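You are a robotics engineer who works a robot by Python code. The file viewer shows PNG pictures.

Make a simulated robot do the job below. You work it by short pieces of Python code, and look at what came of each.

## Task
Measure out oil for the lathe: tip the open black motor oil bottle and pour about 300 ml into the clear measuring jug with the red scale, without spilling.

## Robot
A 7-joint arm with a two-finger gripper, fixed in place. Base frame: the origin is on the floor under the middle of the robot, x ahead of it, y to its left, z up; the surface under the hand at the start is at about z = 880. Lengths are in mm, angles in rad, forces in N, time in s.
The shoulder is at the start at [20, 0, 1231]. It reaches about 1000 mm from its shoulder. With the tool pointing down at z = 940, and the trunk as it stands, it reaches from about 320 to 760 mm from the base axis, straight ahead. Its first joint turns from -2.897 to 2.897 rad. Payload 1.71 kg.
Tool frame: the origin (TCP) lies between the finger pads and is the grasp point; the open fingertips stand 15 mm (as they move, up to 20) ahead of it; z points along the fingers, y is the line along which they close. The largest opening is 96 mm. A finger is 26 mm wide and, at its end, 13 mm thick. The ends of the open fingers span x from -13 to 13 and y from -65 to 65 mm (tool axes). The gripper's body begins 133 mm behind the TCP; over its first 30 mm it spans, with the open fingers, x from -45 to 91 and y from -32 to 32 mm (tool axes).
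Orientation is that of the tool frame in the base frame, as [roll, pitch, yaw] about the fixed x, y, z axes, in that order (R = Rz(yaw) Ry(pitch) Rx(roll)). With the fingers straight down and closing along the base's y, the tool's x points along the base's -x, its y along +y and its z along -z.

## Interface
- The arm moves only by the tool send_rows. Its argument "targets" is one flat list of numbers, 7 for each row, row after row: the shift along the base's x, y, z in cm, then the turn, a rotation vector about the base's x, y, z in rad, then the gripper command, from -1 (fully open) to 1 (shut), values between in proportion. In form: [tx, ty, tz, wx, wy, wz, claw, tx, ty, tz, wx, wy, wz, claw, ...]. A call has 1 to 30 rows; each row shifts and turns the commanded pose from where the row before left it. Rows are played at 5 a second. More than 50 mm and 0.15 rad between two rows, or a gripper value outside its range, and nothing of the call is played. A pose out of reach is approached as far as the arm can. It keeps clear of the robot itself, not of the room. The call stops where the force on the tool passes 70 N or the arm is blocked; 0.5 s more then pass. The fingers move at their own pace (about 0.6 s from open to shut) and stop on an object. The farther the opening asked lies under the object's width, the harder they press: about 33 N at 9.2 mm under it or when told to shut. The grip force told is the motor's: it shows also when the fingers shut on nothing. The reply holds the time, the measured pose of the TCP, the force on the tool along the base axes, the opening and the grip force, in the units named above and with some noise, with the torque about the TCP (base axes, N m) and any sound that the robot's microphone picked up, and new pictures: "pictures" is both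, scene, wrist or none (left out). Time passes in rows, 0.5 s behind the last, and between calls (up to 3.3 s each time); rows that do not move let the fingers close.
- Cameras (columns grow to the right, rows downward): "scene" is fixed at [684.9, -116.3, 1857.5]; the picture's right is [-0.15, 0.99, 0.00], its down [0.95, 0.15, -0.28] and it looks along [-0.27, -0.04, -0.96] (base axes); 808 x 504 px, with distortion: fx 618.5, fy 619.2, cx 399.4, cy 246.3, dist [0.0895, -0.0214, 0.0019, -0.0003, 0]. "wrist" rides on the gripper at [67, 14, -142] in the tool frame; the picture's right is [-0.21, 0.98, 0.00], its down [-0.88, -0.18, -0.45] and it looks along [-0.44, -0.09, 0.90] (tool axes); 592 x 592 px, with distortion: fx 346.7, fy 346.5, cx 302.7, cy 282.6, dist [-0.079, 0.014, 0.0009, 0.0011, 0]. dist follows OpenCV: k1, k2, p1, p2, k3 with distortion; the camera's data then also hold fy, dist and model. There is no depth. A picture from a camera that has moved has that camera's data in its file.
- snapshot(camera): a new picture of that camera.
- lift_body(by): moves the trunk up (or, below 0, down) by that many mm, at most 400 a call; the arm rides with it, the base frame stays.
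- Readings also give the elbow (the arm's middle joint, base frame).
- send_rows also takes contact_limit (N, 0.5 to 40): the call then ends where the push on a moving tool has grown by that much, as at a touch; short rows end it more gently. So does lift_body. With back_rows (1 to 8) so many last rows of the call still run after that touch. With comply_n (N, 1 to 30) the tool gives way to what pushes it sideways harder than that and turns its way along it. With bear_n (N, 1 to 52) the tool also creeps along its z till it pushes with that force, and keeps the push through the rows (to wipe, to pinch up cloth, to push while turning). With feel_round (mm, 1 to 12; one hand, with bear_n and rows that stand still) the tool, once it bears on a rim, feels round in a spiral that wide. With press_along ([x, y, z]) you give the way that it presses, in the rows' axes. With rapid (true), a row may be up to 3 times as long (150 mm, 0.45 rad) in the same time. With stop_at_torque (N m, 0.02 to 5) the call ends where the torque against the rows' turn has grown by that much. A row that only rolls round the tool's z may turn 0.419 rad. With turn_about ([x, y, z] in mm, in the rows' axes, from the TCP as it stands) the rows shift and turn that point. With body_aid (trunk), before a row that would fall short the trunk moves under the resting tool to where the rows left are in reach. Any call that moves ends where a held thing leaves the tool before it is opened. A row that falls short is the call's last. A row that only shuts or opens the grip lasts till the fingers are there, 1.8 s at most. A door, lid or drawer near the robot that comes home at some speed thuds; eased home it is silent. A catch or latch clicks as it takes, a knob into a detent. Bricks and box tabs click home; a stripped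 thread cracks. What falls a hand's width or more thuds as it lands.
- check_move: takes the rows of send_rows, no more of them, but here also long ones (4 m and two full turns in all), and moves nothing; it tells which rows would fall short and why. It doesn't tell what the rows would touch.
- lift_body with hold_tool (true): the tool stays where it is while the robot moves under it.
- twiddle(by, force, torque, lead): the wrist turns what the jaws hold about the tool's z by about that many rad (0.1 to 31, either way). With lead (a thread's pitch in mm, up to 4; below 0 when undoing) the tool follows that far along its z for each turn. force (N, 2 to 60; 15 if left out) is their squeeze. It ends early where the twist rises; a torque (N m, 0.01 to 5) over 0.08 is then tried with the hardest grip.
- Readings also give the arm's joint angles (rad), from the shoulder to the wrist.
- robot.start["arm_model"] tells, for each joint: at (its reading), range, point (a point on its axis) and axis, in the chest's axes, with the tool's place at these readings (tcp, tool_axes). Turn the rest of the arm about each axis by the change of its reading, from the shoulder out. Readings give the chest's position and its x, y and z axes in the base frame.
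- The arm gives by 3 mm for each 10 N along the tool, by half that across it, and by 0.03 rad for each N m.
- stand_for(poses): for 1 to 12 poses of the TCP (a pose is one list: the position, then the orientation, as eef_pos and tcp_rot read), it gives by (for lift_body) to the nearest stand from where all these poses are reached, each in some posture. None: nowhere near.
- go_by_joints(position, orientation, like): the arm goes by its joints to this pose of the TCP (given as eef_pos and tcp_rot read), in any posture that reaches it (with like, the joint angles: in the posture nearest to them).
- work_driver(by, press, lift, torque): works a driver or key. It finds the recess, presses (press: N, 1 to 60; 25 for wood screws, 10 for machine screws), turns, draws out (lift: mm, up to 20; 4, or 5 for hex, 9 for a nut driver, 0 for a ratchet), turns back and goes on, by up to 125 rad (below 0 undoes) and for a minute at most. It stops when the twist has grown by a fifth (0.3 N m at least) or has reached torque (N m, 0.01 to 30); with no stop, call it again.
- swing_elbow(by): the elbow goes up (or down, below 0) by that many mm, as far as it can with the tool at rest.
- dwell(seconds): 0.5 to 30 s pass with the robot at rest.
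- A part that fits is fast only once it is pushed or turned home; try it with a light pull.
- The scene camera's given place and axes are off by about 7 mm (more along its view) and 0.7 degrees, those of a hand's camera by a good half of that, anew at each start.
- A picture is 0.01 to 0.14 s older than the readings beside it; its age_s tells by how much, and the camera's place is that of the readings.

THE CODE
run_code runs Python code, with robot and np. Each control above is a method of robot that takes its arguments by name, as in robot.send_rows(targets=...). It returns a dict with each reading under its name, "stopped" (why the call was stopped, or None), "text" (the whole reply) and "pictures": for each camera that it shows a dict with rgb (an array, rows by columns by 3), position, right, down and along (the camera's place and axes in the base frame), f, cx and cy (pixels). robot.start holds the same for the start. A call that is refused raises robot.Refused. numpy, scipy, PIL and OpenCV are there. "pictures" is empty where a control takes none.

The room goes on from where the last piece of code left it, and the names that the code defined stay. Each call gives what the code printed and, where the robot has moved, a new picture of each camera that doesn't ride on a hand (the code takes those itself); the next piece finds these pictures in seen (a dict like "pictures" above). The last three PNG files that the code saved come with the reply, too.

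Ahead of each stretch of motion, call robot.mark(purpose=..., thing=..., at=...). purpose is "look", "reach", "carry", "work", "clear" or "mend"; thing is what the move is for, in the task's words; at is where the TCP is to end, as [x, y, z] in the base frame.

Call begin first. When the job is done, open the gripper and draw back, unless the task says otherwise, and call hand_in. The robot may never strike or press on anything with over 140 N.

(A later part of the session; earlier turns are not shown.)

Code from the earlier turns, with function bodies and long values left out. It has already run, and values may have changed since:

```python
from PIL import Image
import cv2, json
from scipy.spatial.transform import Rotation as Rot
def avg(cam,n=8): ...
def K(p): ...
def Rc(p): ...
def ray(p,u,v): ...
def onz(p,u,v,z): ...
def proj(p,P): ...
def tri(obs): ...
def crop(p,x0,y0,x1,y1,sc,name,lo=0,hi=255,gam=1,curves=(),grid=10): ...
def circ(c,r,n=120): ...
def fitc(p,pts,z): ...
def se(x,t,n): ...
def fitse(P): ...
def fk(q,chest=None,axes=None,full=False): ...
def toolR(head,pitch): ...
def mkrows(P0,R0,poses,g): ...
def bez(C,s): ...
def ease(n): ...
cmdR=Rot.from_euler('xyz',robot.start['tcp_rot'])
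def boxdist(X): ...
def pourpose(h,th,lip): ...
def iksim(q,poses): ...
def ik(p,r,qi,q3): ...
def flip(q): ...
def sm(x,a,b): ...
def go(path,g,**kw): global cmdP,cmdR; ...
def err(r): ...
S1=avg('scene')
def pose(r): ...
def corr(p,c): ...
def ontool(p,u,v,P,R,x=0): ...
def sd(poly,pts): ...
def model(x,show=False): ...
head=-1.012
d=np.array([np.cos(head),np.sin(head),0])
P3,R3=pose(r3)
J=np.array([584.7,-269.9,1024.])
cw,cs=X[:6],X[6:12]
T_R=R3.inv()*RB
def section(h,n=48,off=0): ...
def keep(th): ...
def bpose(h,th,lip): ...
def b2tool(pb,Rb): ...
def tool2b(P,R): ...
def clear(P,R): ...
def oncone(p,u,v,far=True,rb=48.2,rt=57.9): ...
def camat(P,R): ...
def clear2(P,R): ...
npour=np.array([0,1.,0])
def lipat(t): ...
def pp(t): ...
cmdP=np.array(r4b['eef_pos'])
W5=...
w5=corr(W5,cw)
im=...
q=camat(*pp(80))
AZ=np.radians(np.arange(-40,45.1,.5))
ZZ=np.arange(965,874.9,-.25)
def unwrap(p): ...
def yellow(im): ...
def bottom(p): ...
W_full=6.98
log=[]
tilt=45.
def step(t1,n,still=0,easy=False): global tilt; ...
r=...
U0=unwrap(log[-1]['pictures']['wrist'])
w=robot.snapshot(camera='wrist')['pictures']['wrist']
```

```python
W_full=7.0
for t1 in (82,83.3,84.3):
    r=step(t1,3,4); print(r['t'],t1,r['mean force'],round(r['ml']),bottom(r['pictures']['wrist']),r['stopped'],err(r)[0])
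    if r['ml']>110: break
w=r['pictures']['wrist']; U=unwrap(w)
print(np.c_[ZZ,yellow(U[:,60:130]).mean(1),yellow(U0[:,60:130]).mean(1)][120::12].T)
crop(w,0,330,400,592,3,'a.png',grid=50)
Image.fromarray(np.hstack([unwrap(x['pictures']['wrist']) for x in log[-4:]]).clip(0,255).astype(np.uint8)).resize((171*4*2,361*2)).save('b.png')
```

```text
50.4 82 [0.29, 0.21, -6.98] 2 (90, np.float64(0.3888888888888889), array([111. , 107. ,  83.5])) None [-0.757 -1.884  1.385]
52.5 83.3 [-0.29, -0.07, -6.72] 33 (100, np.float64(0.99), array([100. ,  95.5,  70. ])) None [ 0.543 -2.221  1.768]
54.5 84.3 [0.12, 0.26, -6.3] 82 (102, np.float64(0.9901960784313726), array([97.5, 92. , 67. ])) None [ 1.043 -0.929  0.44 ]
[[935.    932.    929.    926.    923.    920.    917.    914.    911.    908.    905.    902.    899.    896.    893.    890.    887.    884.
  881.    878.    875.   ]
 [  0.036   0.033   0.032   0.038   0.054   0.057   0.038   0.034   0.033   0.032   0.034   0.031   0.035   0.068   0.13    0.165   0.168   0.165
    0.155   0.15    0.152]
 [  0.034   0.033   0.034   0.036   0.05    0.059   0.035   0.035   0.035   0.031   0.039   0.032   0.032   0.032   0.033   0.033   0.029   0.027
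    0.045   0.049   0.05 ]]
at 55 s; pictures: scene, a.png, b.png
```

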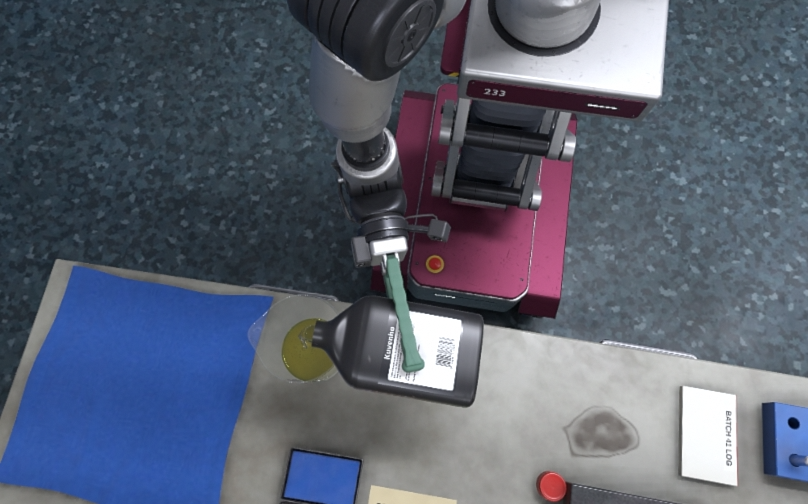

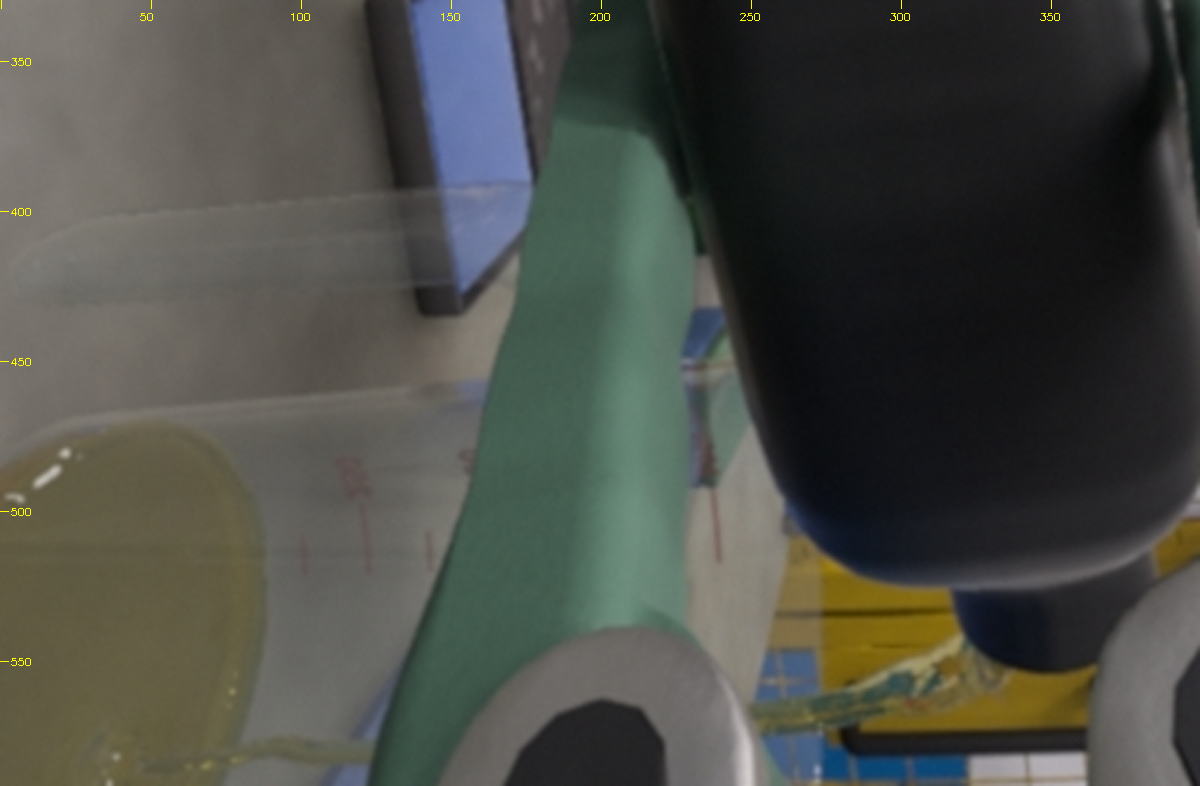

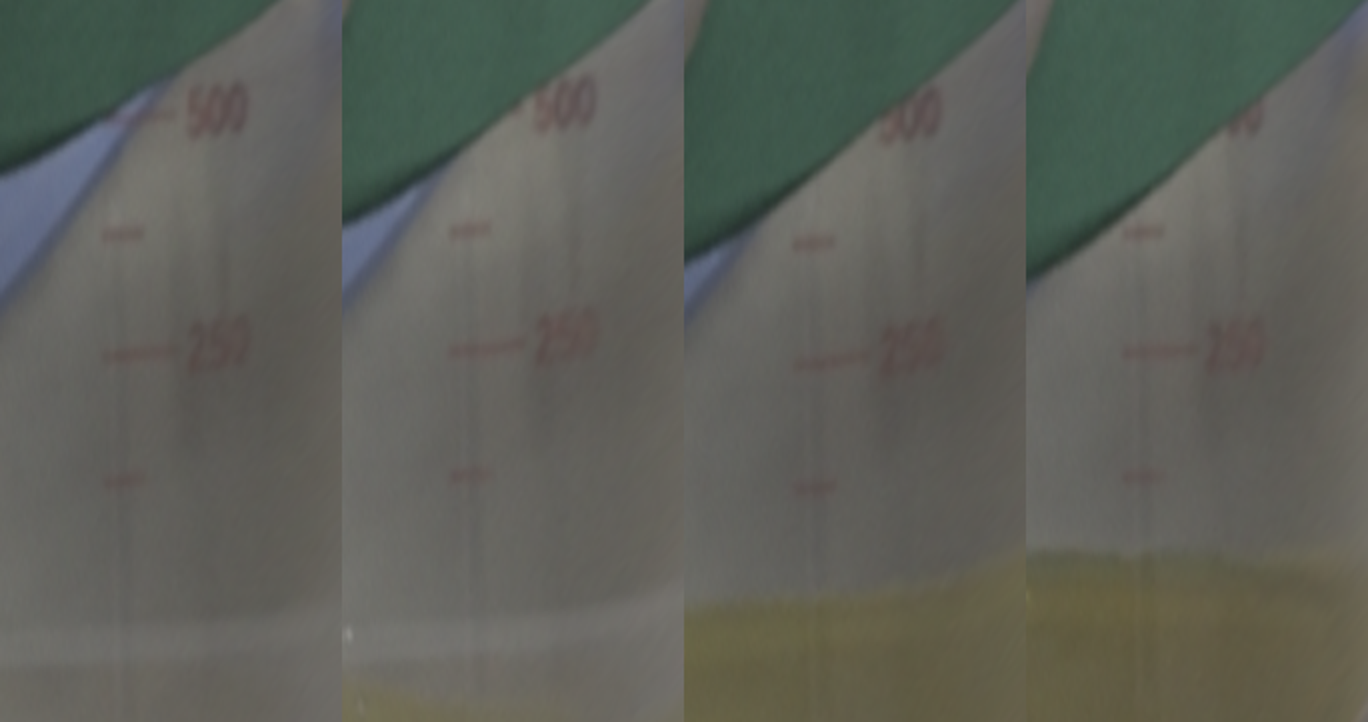

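```python
from scipy.ndimage import gaussian_filter1d as gf
def lipat(t): return J+npour*np.interp(t,[45,60,95],[34,27,27])+[0,0,np.interp(t,[45,55,65,72,76,80,84.3,95],[121,97,73,57,48,40,33.55,33.55])]
def level(p):
    U=unwrap(p)
    red=(U[:,56:82,0]-U[:,56:82,1]).mean(1); red=gf(red,2)-gf(red,10)
    m=(ZZ>917.5)&(ZZ<924.5); z250=ZZ[m][red[m].argmax()] if red[m].max()>1.5 else 920.7
    y=gf(np.median((U[:,62:100,1]-U[:,62:100,2])/(U[:,62:100,1]+U[:,62:100,2]+10),1),2)
    i=len(ZZ)-30
    while i>8 and not np.all(y[i-8:i+1]<.05): i-=1
    return float(np.interp(ZZ[i]-z250,[-48,-31.8,-15.6,0,15.1,29.6],[-125,0,125,250,375,500])),ZZ[i],z250
print([level(x['pictures']['wrist']) for x in log[-2:]])
def hold(n=1):
    r=go([(cmdP,cmdR)]*n,1,pictures='wrist'); f=r.get('mean force',r['contact_force'])[2]; r['ml']=(W_full+f)/9.81/.87e-3; r['tilt']=tilt; log.append(r); return r
hist=[(log[-1]['t'],level(log[-1]['pictures']['wrist'])[0])]
try:
    r=hold(1); fm=[]
    for k in range(40):
        V,zl,z250=level(r['pictures']['wrist']); hist.append((r['t'],V)); fm.append(r['ml'])
        a=hist[max(0,len(hist)-3)]; Q=max(0,(V-a[1])/(r['t']-a[0]))
        print(r['t'],round(tilt,1),'V',round(V),'Q',round(Q,1),'force ml',round(r['ml']),zl,z250,r['stopped'])
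        if r['stopped'] or V+Q*1.4>=300 or V<hist[-2][1]-30 or (len(fm)>=4 and np.mean(fm[-4:])>345): break
        t1=tilt
        if V<230 and Q<20: t1=min(tilt+1.0,max(tilt,82.3+V/40),88.3)
        if Q<5.5 and V<285 and k>1: t1=max(t1,tilt+.5)
        r=step(min(t1,94),3) if t1>tilt+.15 else hold(1)
finally:
    t0=tilt
    rb=go([pp(t0+(70-t0)*s) for s in (.2,.45,.68,.86,.96,1)],1,pictures='wrist'); tilt=70.
r6=robot.dwell(seconds=3); print(r6['text'],(W_full+r6['mean force'][2])/9.81/.87e-3)
W6=avg('wrist',2); print(level(W6))
crop(W6,0,300,400,592,3,'a.png',grid=50)
Image.fromarray(np.hstack([unwrap(x['pictures']['wrist']) for x in log[-2:]+[rb]]+[unwrap(W6)]).clip(0,255).astype(np.uint8)).resize((171*4*2,361*2)).save('b.png')
```

```text
[(29.320987654320987, np.float64(891.75), np.float64(919.75)), (54.398148148148145, np.float64(896.5), np.float64(921.25))]
59.1 84.3 V 108 Q 11.7 force ml 4 903.25 921.0 None
60.7 85.0 V 116 Q 10.0 force ml 176 904.75 921.5 None
62.1 85.2 V 134 Q 8.5 force ml 246 906.75 921.25 None
63.4 85.6 V 142 Q 9.5 force ml 164 907.5 921.0 None
64.6 85.8 V 158 Q 9.6 force ml 199 908.25 919.75 None
66.0 86.2 V 170 Q 10.8 force ml 199 912.25 922.25 None
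67.4 86.5 V 182 Q 8.6 force ml 246 912.5 921.0 None
68.6 86.8 V 188 Q 6.9 force ml 281 913.75 921.5 None
70.1 87.0 V 204 Q 8.2 force ml 176 915.75 921.5 None
71.3 87.4 V 220 Q 11.9 force ml 234 918.25 922.0 None
72.7 87.8 V 238 Q 13.1 force ml 211 919.75 921.25 None
73.5 87.8 V 240 Q 9.1 force ml 248 920.25 921.5 None
74.3 87.8 V 257 Q 11.7 force ml 261 921.5 920.7 None
75.1 87.8 V 267 Q 16.9 force ml 301 922.75 920.7 None
75.9 87.8 V 271 Q 9.1 force ml 299 923.25 920.7 None
76.7 87.8 V 279 Q 7.8 force ml 268 924.25 920.7 None
77.5 87.8 V 288 Q 10.3 force ml 313 925.25 920.7 None
t: 82.7
eef_pos: [595.0, -123.6, 1065.4]
tcp_rot: [1.695, 0.324, 1.937]
contact_force: [0.1, -0.4, -4.5]
mean force: [-0.02, -0.06, -4.2]
ft_torque: [-0.1, -0.08, 0.03]
gripper_width: 64.5
grip_force: 32.2
joint angles: [0.529, 0.935, -0.056, 2.234, -0.89, -1.522, 1.248]
elbow: [318.5, -178.8, 1439.3]
trunk travel left (down, up): [-311.0, 75.0]
chest position: [21.2, -0.5, 1231.8]
chest axes: [[0.9999, 0.0, -0.0169], [0.0, 1.0, 0.0001], [0.0169, -0.0001, 0.9999]] 328.0724571455352
(277.31788079470164, np.float64(924.0), 920.7)
at 83 s; pictures: scene, a.png, b.png
```

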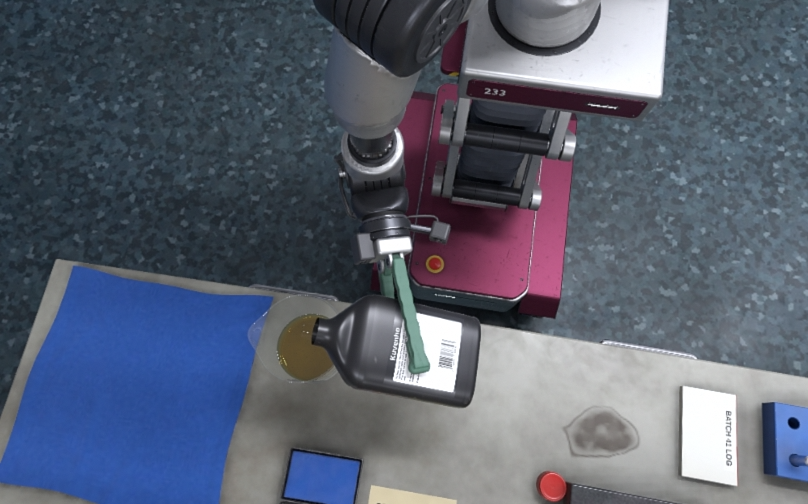

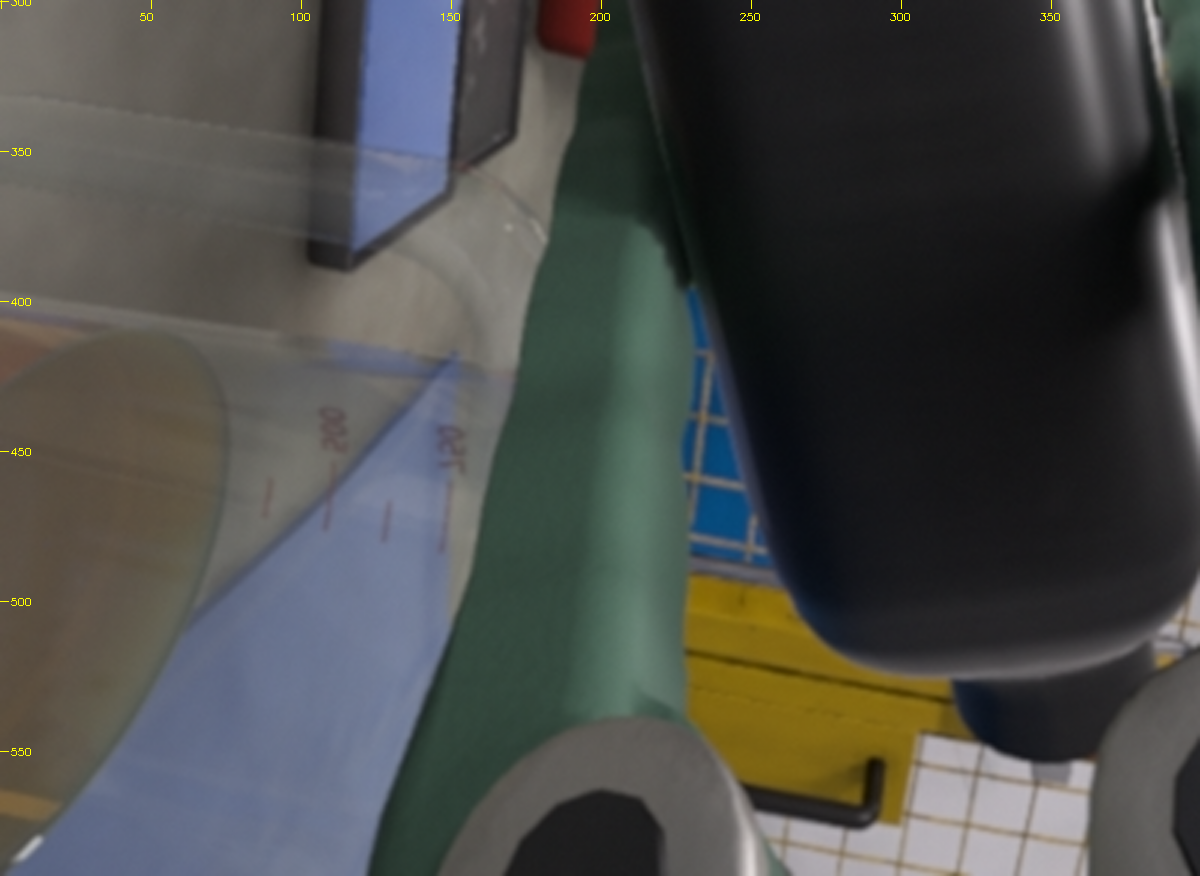

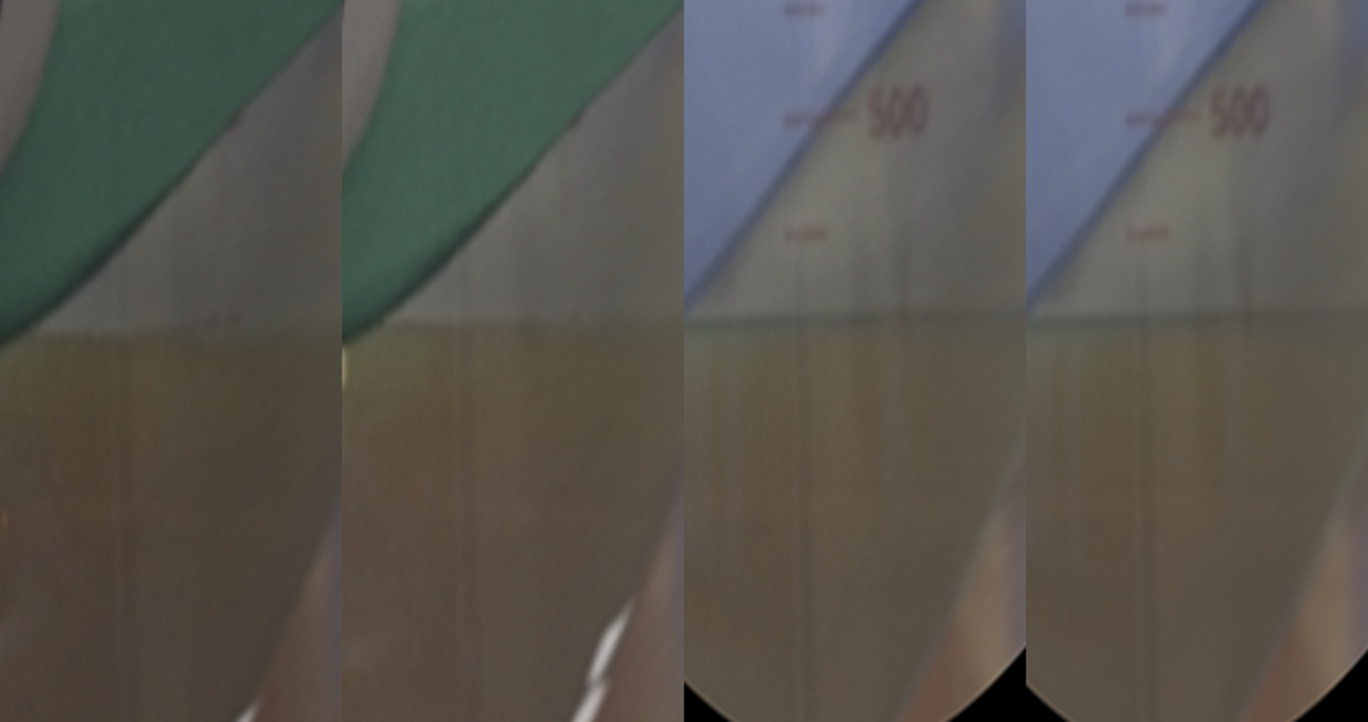

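```python
r7=robot.dwell(seconds=3); print(r7['mean force'],(W_full+r7['mean force'][2])/9.81*1e3,'g')
W7=avg('wrist',6); S7=avg('scene',4)
U=unwrap(W7); L=gf(U[:,52:70].mean((1,2)),1.5); red=gf((U[:,52:68,0]-U[:,52:68,1]).mean(1),1.5)
m=(ZZ>931)&(ZZ<941); z375=ZZ[m][red[m].argmax()]; m=(ZZ>920)&(ZZ<931); ze=ZZ[m][np.gradient(L)[m].argmin()]
print(z375,ze,375-(z375-ze)*125/15.1)
crop(W7,0,380,180,592,6,'a.png',lo=40,hi=190)
crop(S7,220,260,500,430,5,'b.png')
```

```text
[0.2, 0.12, -4.21] 284.4036697247707 g
935.75 926.0 294.2880794701987
at 86 s; pictures: scene, a.png, b.png
```

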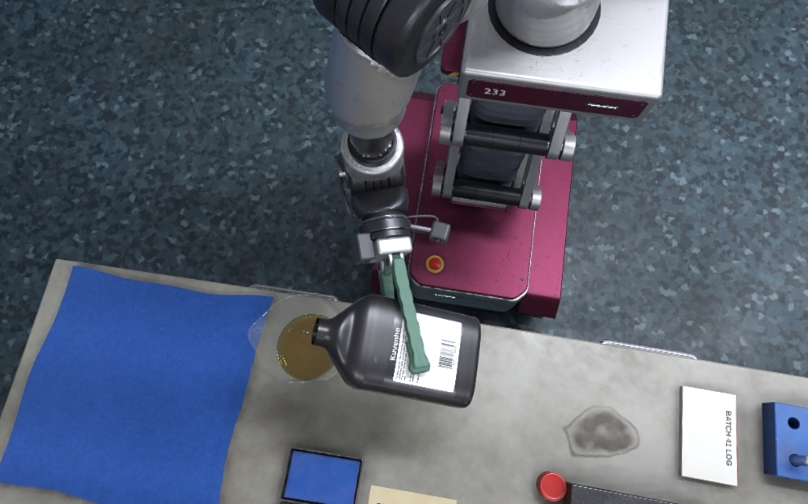

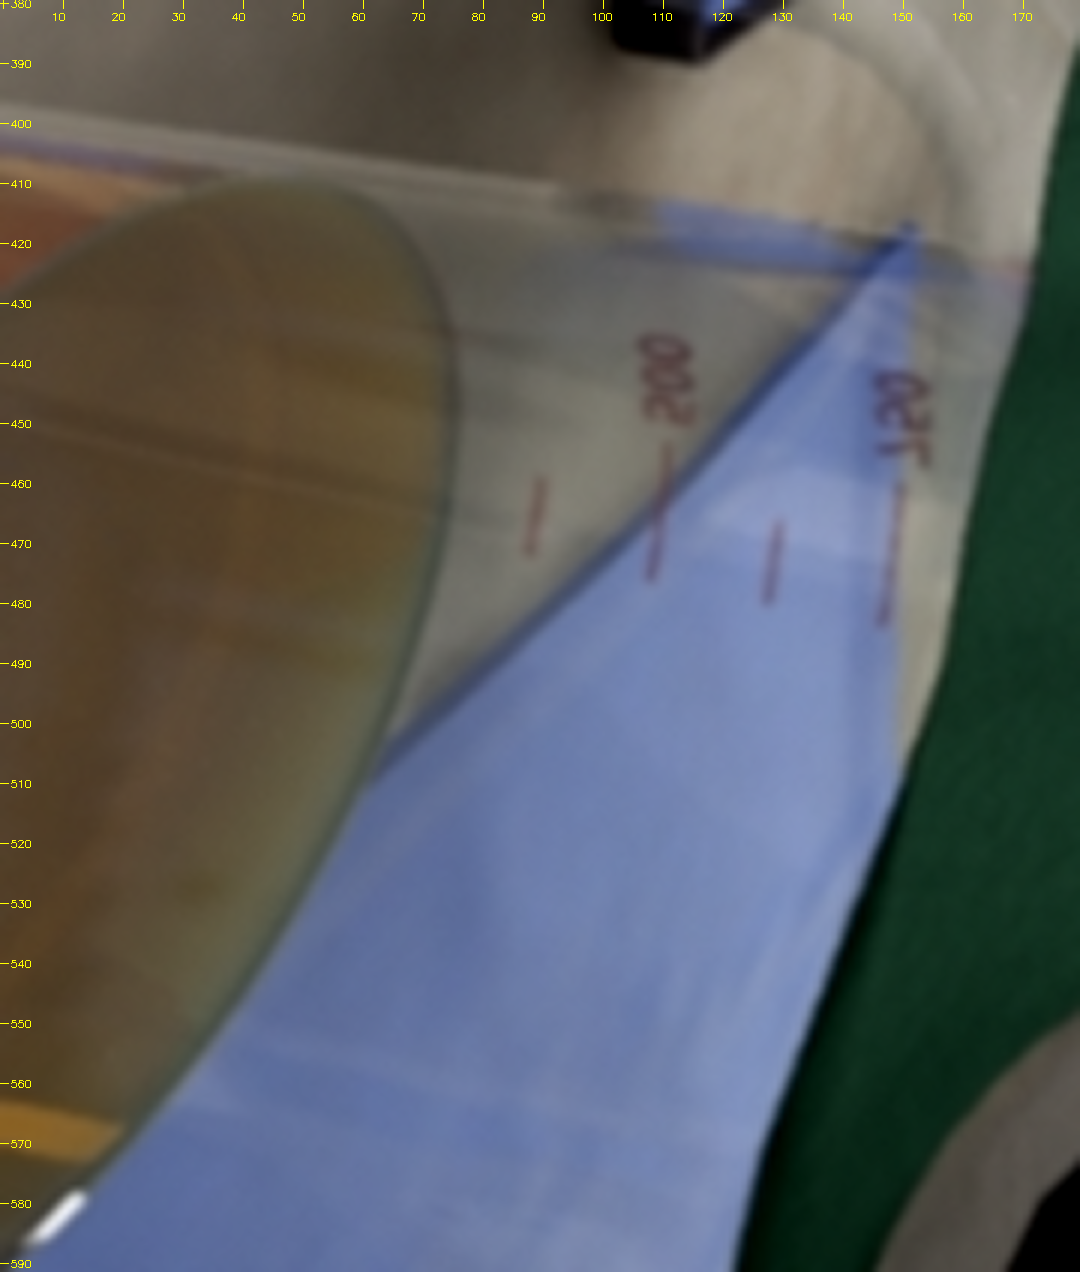

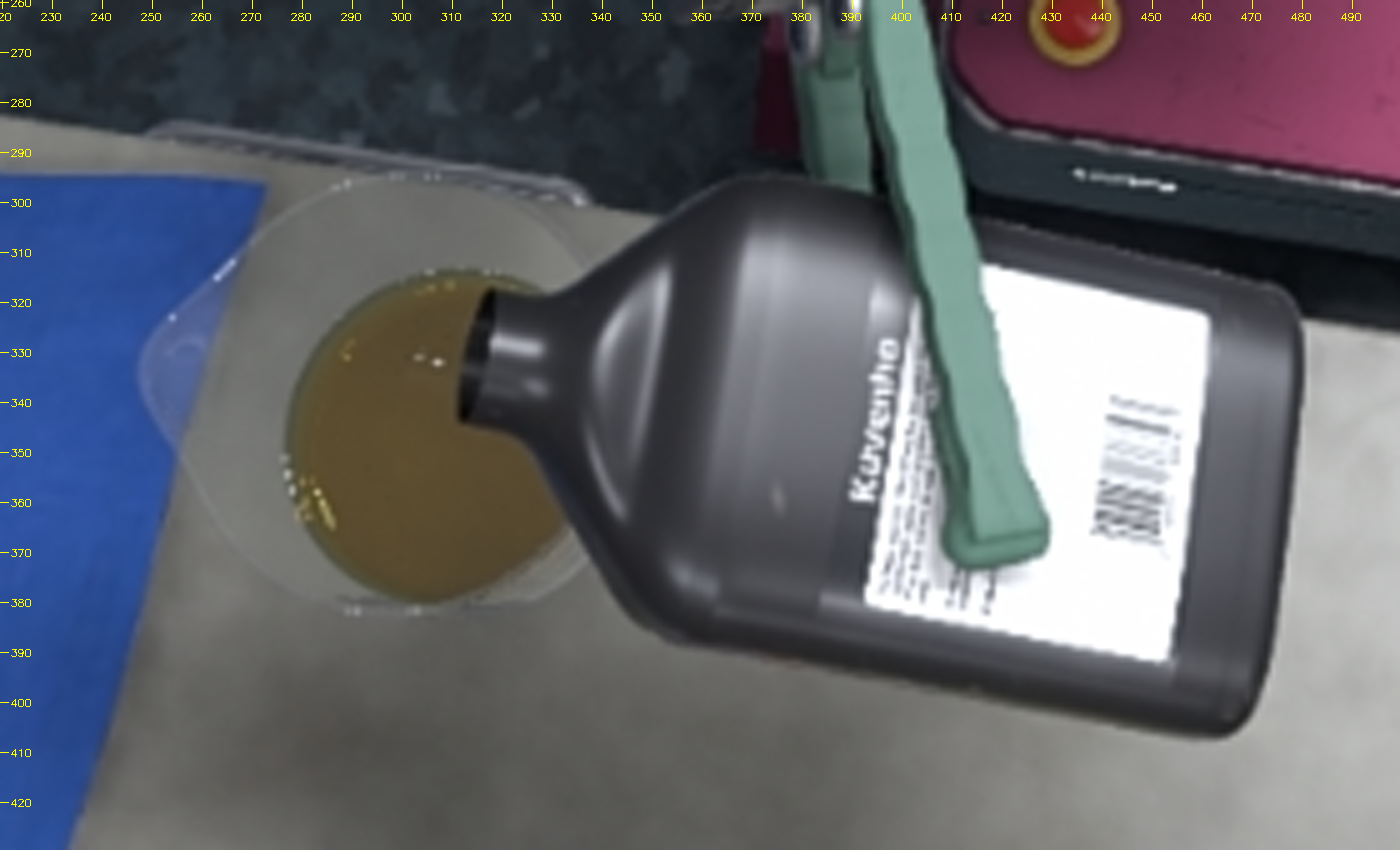

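```python
cmdP=np.array(r7['eef_pos'])
N=30; T=np.arange(1,N+1)/N; E=P3+[0,0,10]
C=[cmdP,cmdP+[0,15,12],E+[-8,-8,60],E]
path=[(bez(C,sm(t,0,1)),Rot.from_euler('z',head*sm(t,.18,.95))*Rot.from_euler('x',np.radians(70)*(1-sm(t,0,.72)))*T_R.inv()) for t in T]
cl=np.array([clear2(*p) for p in path]); print(cl.T)
A=np.reshape(mkrows(cmdP,cmdR,path,1),(-1,7)); print(np.linalg.norm(A[:,:3],axis=1).max(),np.linalg.norm(A[:,3:6],axis=1).max())
ck=robot.check_move(targets=mkrows(cmdP,cmdR,path,1))['text']; print(ck)
if cl[:,:2].min()>=11 and cl[:,2].min()>=9 and ck.startswith('every'):
    robot.mark(purpose='carry',thing='black motor oil bottle',at=[float(v) for v in P3])
    r8=go(path,1); print(r8['text'],err(r8))
    W8=avg('wrist',4); crop(W8,0,0,592,592,2,'a.png',gam=.8,grid=50)
```

```text
[[ 29.  30.  32.  33.  35.  38.  40.  43.  46.  49.  52.  56.  60.  64.  69.  73.  78.  83.  87.  91.  94.  97.  99. 101. 102. 103. 103. 104. 104.
  104.]
 [ 16.  16.  17.  18.  20.  22.  25.  27.  30.  32.  35.  39.  42.  46.  50.  54.  59.  63.  68.  72.  76.  80.  84.  86.  88.  90.  92.  92.  92.
   92.]
 [126. 125. 123. 120. 117. 114. 110. 106. 102.  98.  93.  89.  85.  80.  76.  71.  67.  62.  57.  51.  46.  39.  34.  28.  23.  19.  15.  12.  11.
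   10.]]
0.8869251213333386 0.09980489757544751
every row is in reach
t: 91.9
eef_pos: [650.6, -32.0, 976.7]
tcp_rot: [3.136, 1.217, 2.123]
contact_force: [0.3, 0.5, -4.4]
ft_torque: [-0.04, -0.02, 0.02]
gripper_width: 64.5
grip_force: 32.3
joint angles: [-0.429, 1.091, -0.12, 1.74, 1.531, -1.086, -0.311]
elbow: [364.4, 154.1, 1383.3]
joints allow a turn about the tool's z of: [3.316, -2.618]
trunk travel left (down, up): [-311.0, 75.0]
chest position: [21.6, -0.0, 1230.5]
chest axes: [[0.9999, 0.0, -0.0169], [0.0, 1.0, 0.0], [0.0169, 0.0, 0.9999]] (array([-1.3, -0.5, -2. ]), array([ 0.005, -0.   , -0.   ]))
at 92 s; pictures: scene, a.png
```

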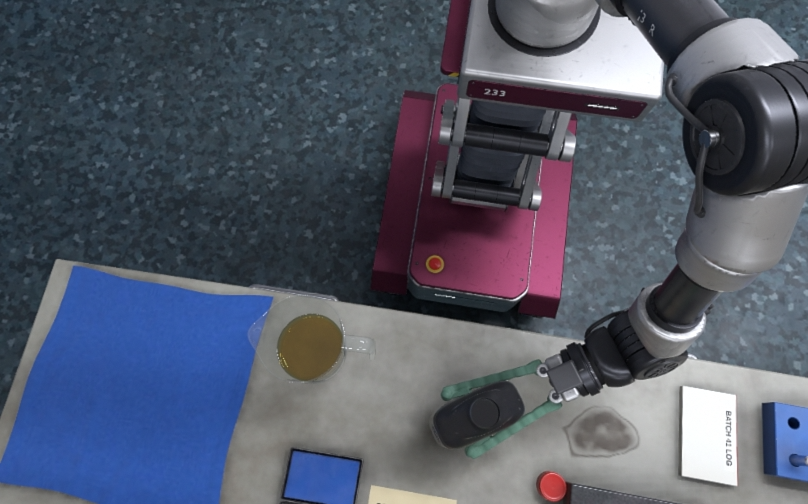

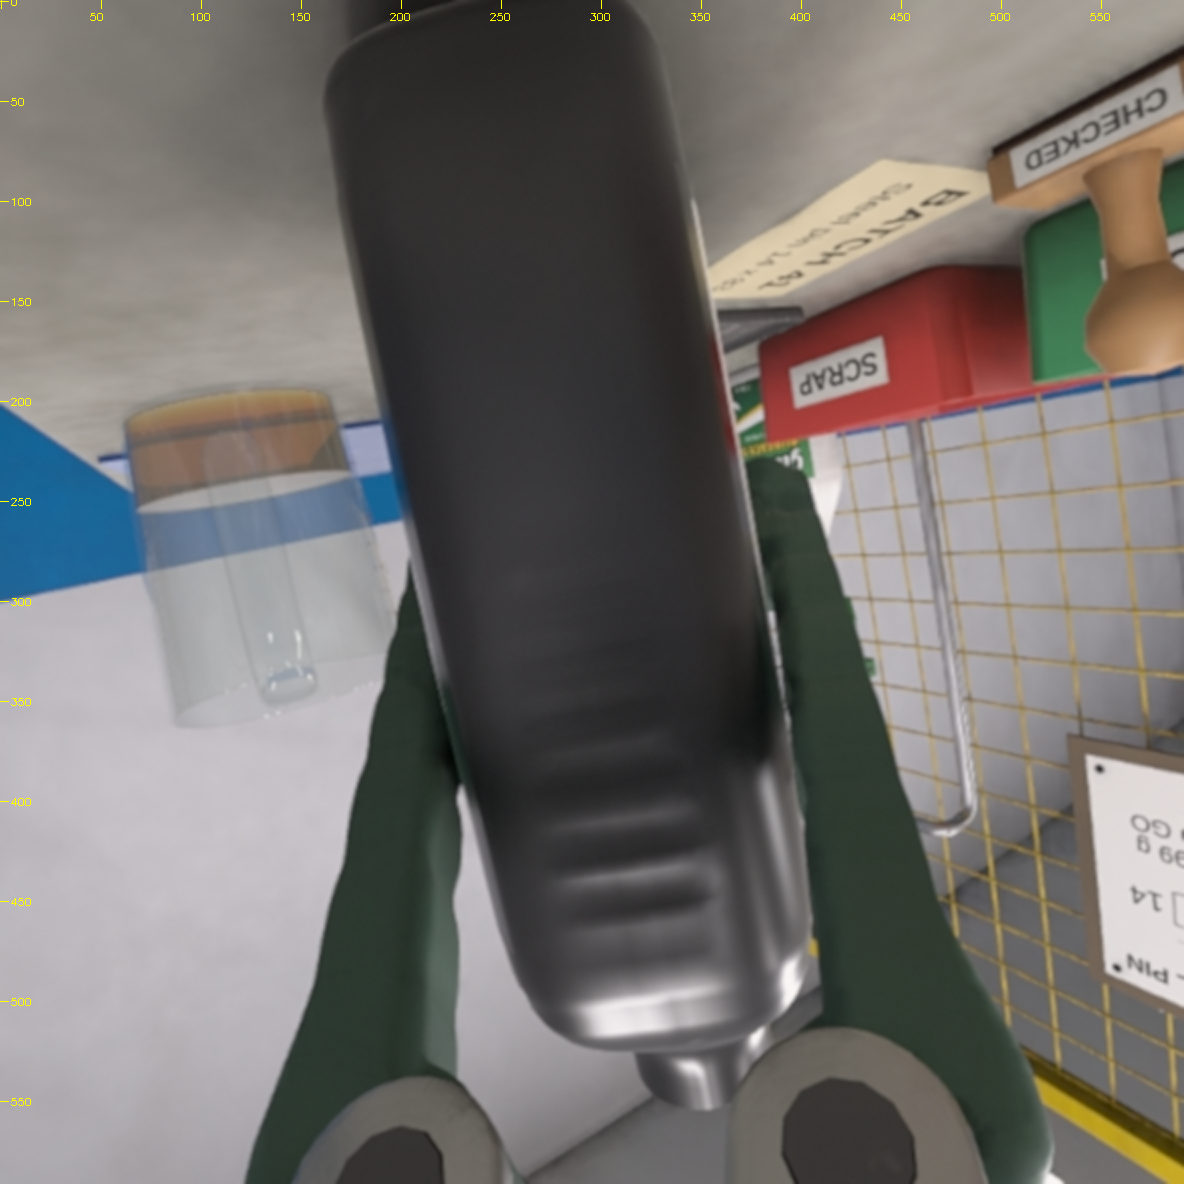

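```python
cmdP=np.array(r8['eef_pos']); p0=cmdP.copy()
r9=go([(p0-[0,0,z],cmdR) for z in (2,4,6,7.3,8.3,9.2)],1,contact_limit=4); print(r9['text'])
```

```text
t: 93.4
eef_pos: [651.2, -32.5, 968.9]
tcp_rot: [3.136, 1.217, 2.123]
contact_force: [0.6, 0.4, -4.4]
ft_torque: [-0.02, -0.07, 0.02]
gripper_width: 64.5
grip_force: 32.3
joint angles: [-0.429, 1.11, -0.12, 1.731, 1.527, -1.084, -0.298]
elbow: [367.4, 151.2, 1377.3]
joints allow a turn about the tool's z of: [3.316, -2.618]
trunk travel left (down, up): [-311.0, 75.0]
chest position: [21.7, -0.0, 1230.5]
chest axes: [[0.9999, 0.0, -0.017], [0.0, 1.0, 0.0], [0.017, 0.0, 0.9999]]
at 93 s; pictures: scene
```

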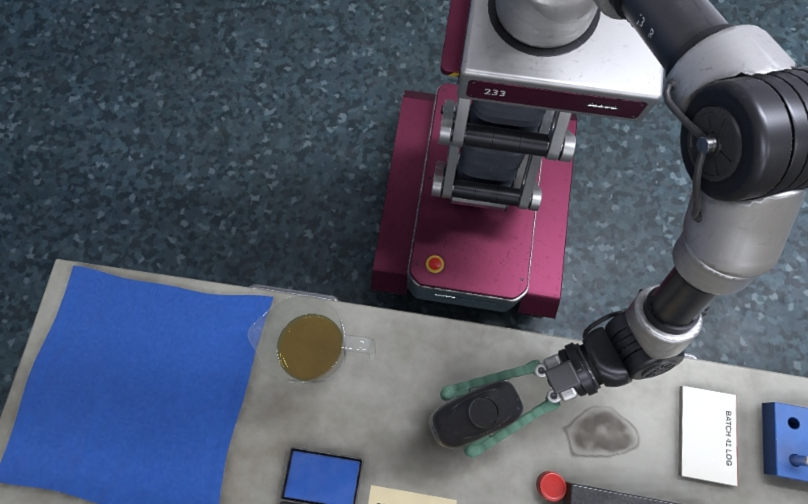

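```python
p0=cmdP.copy()
r9=go([(p0-[0,0,z],cmdR) for z in (.8,1.6,2.4,3.0)],1,contact_limit=4); print(r9['text'])
```

```text
t: 94.7
eef_pos: [650.4, -31.9, 967.4]
tcp_rot: [-3.141, 1.22, 2.132]
contact_force: [-0.2, 0.4, -2.1]
ft_torque: [-0.05, -0.02, -0.01]
gripper_width: 64.5
grip_force: 32.1
joint angles: [-0.431, 1.114, -0.12, 1.728, 1.529, -1.087, -0.3]
elbow: [366.4, 152.7, 1374.8]
joints allow a turn about the tool's z of: [3.316, -2.618]
trunk travel left (down, up): [-310.0, 76.0]
chest position: [21.6, 0.1, 1230.5]
chest axes: [[0.9999, 0.0, -0.0169], [0.0, 1.0, -0.0001], [0.0169, 0.0001, 0.9999]]
stopped in row 4: the force on the tool changed by as much as was asked; the commanded pose now lies on the row's line, as far along as the tool got
at 95 s; pictures: scene
```

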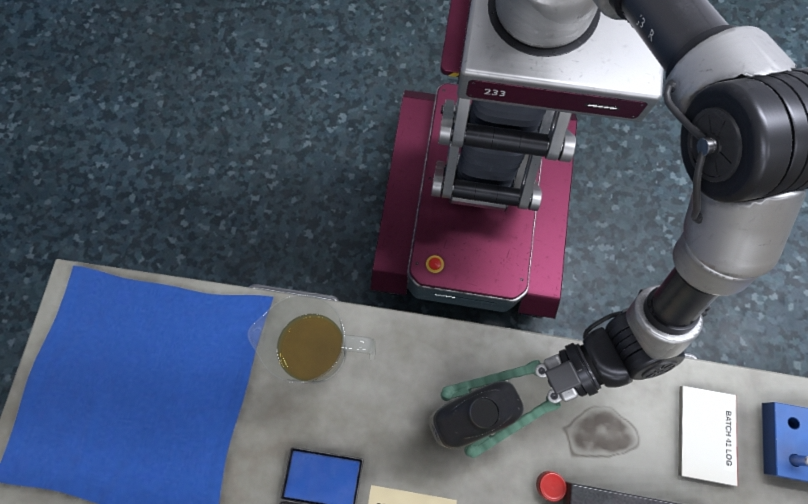

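```python
p0=cmdP.copy(); E=p0-175*d+[0,0,60]
C=[p0,p0-70*d+[0,0,4],p0-130*d+[0,0,20],E]
path=[(bez(C,s),cmdR) for s in ease(12)]
print(robot.check_move(targets=mkrows(cmdP,cmdR,path,-1))['text'])
robot.mark(purpose='clear',thing='black motor oil bottle',at=[float(v) for v in E])
r10=go([(p0,cmdR)]*3,[-.3,-.55,-1]); print(r10['gripper_width'],r10['contact_force'],r10['stopped'])
if r10['gripper_width']>90:
    r11=go(path,-1); print(r11['text'])
W9=avg('wrist',6); S9=avg('scene',6)
crop(W9,0,0,592,592,2,'a.png',gam=.8,grid=50)
crop(corr(S9,cs),220,260,560,470,4,'b.png',curves=[(circ([*J[:2],928.2],49.5,60),(255,0,0))])
a=S9['rgb'][260:504,200:560]; b=S1['rgb'][260:504,200:560]; k=np.median(a/(b+1),axis=(0,1))
Image.fromarray(np.clip(128+3*(a-b*k),0,255).astype(np.uint8)).resize((1080,732)).save('c.png')
```

```text
every row is in reach
95.5 [0.7, -0.2, 0.3] None
t: 98.6
eef_pos: [557.9, 116.3, 1027.9]
tcp_rot: [-3.134, 1.219, 2.139]
contact_force: [-0.5, 0.7, -0.1]
ft_torque: [0.0, 0.03, 0.01]
gripper_width: 95.5
grip_force: 0.0
joint angles: [-0.663, 0.969, 0.03, 1.819, 1.791, -1.312, -0.349]
elbow: [298.1, 218.0, 1426.1]
joints allow a turn about the tool's z of: [4.014, -2.618]
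trunk travel left (down, up): [-310.0, 76.0]
chest position: [21.2, -0.0, 1230.5]
chest axes: [[0.9999, 0.0, -0.0165], [0.0, 1.0, -0.0001], [0.0165, 0.0001, 0.9999]]
at 99 s; pictures: scene, a.png, b.png, c.png
```

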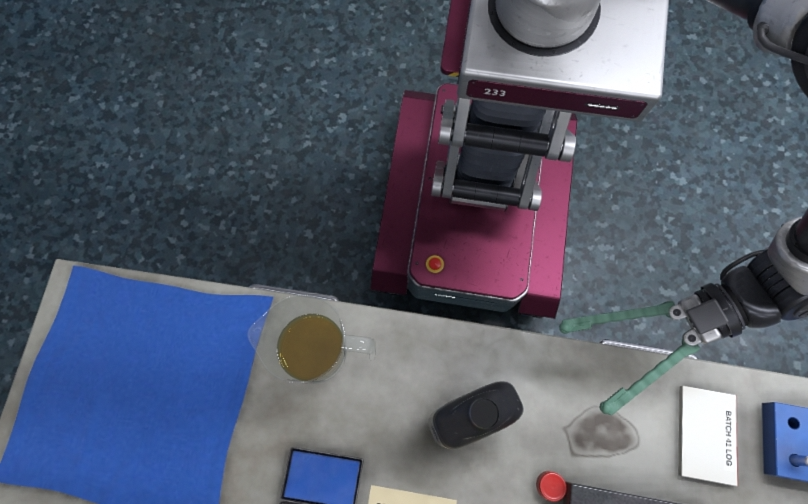

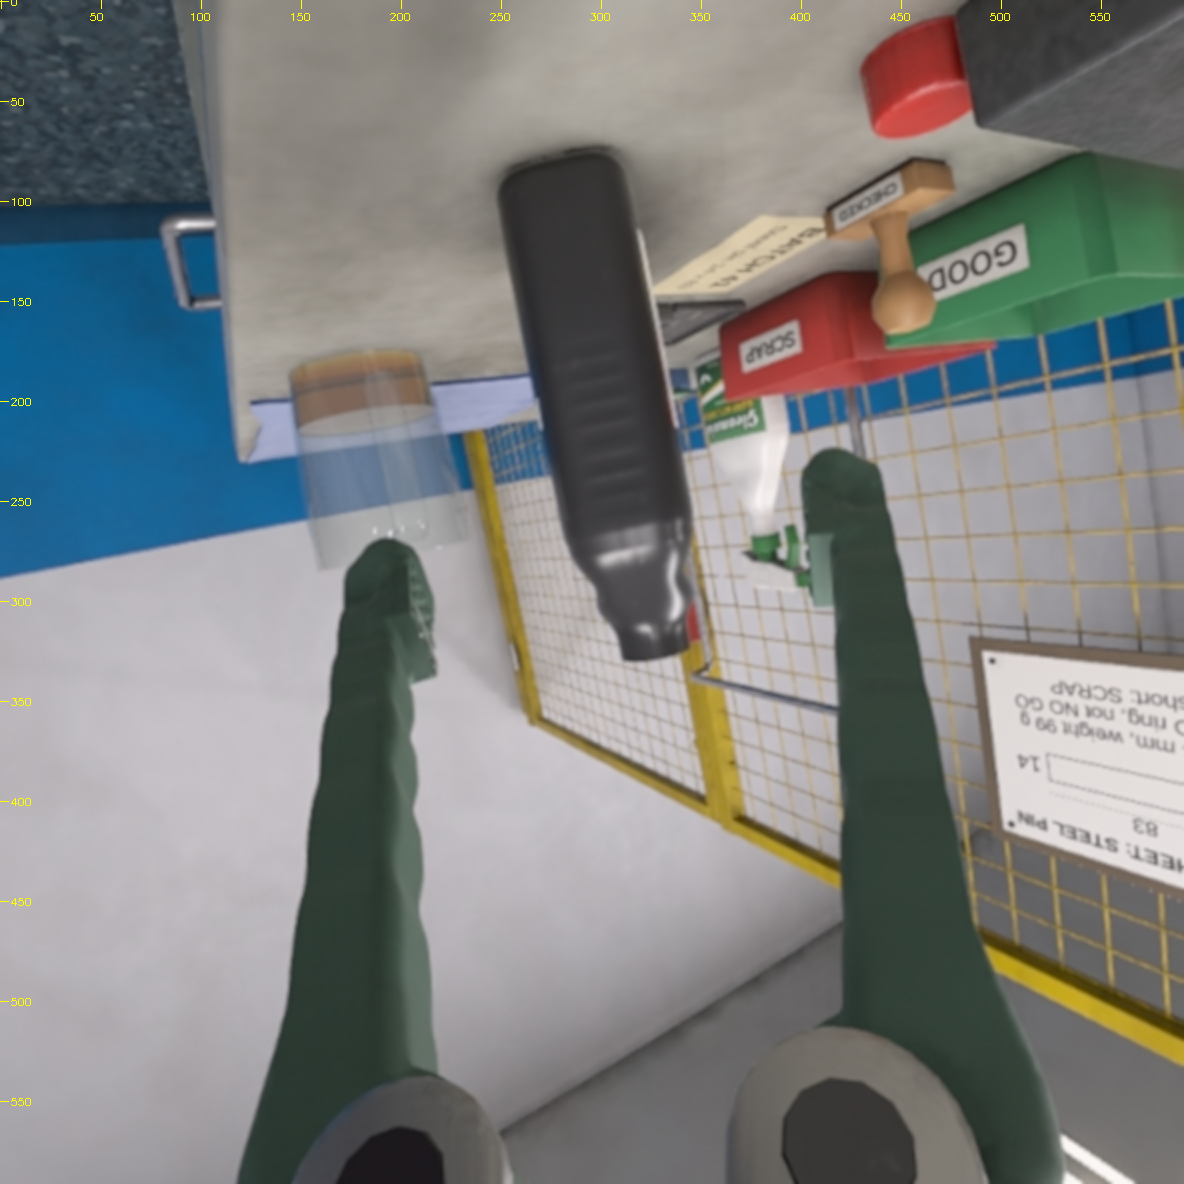

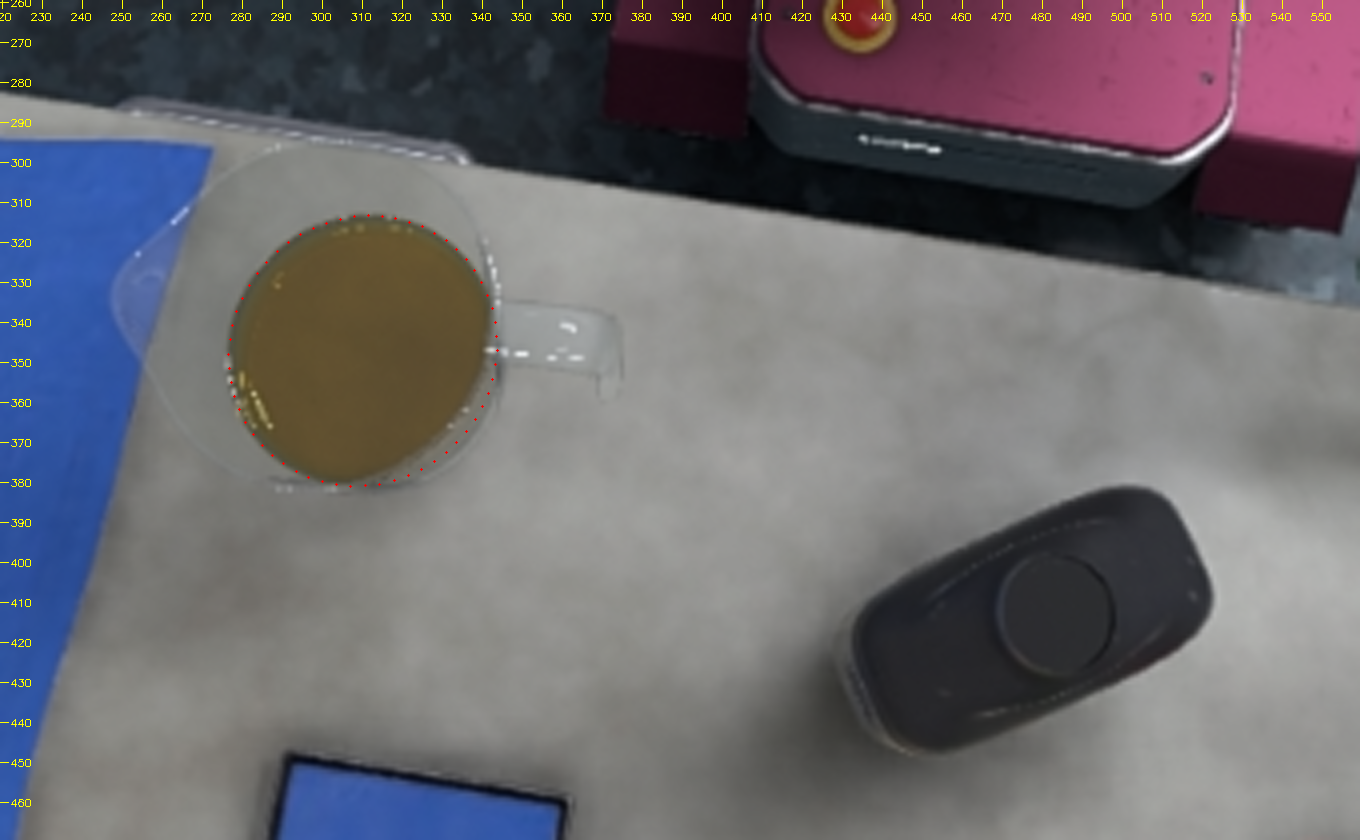

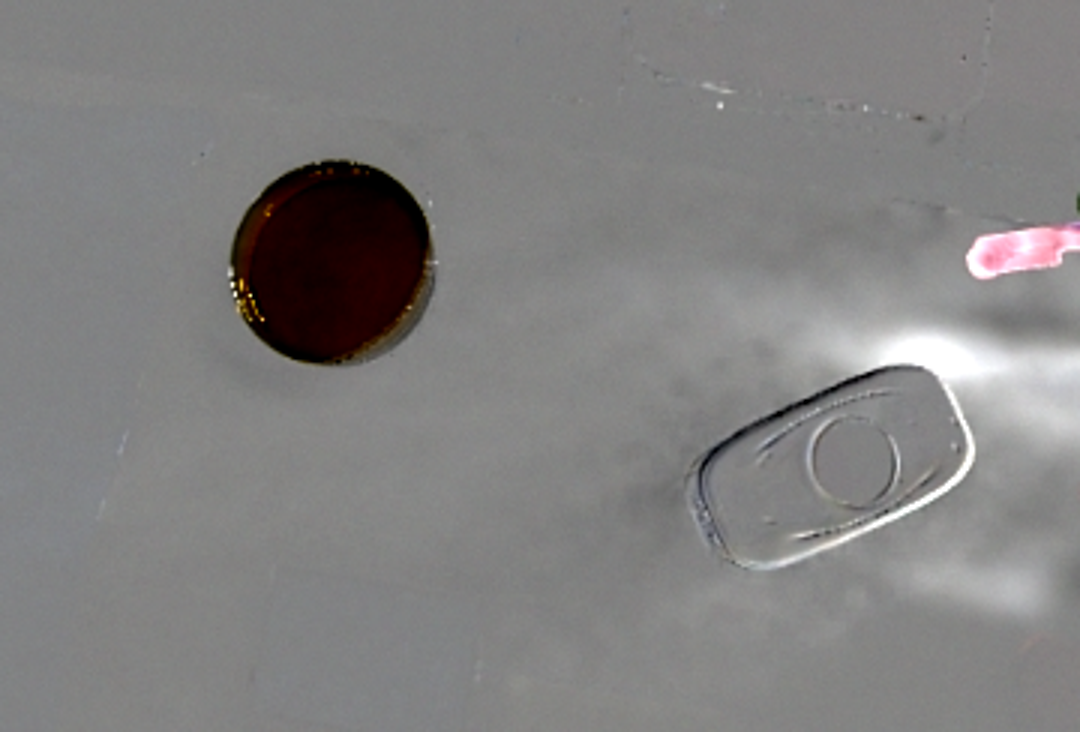

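Request:
hand_in()

```text
Handed in.
```

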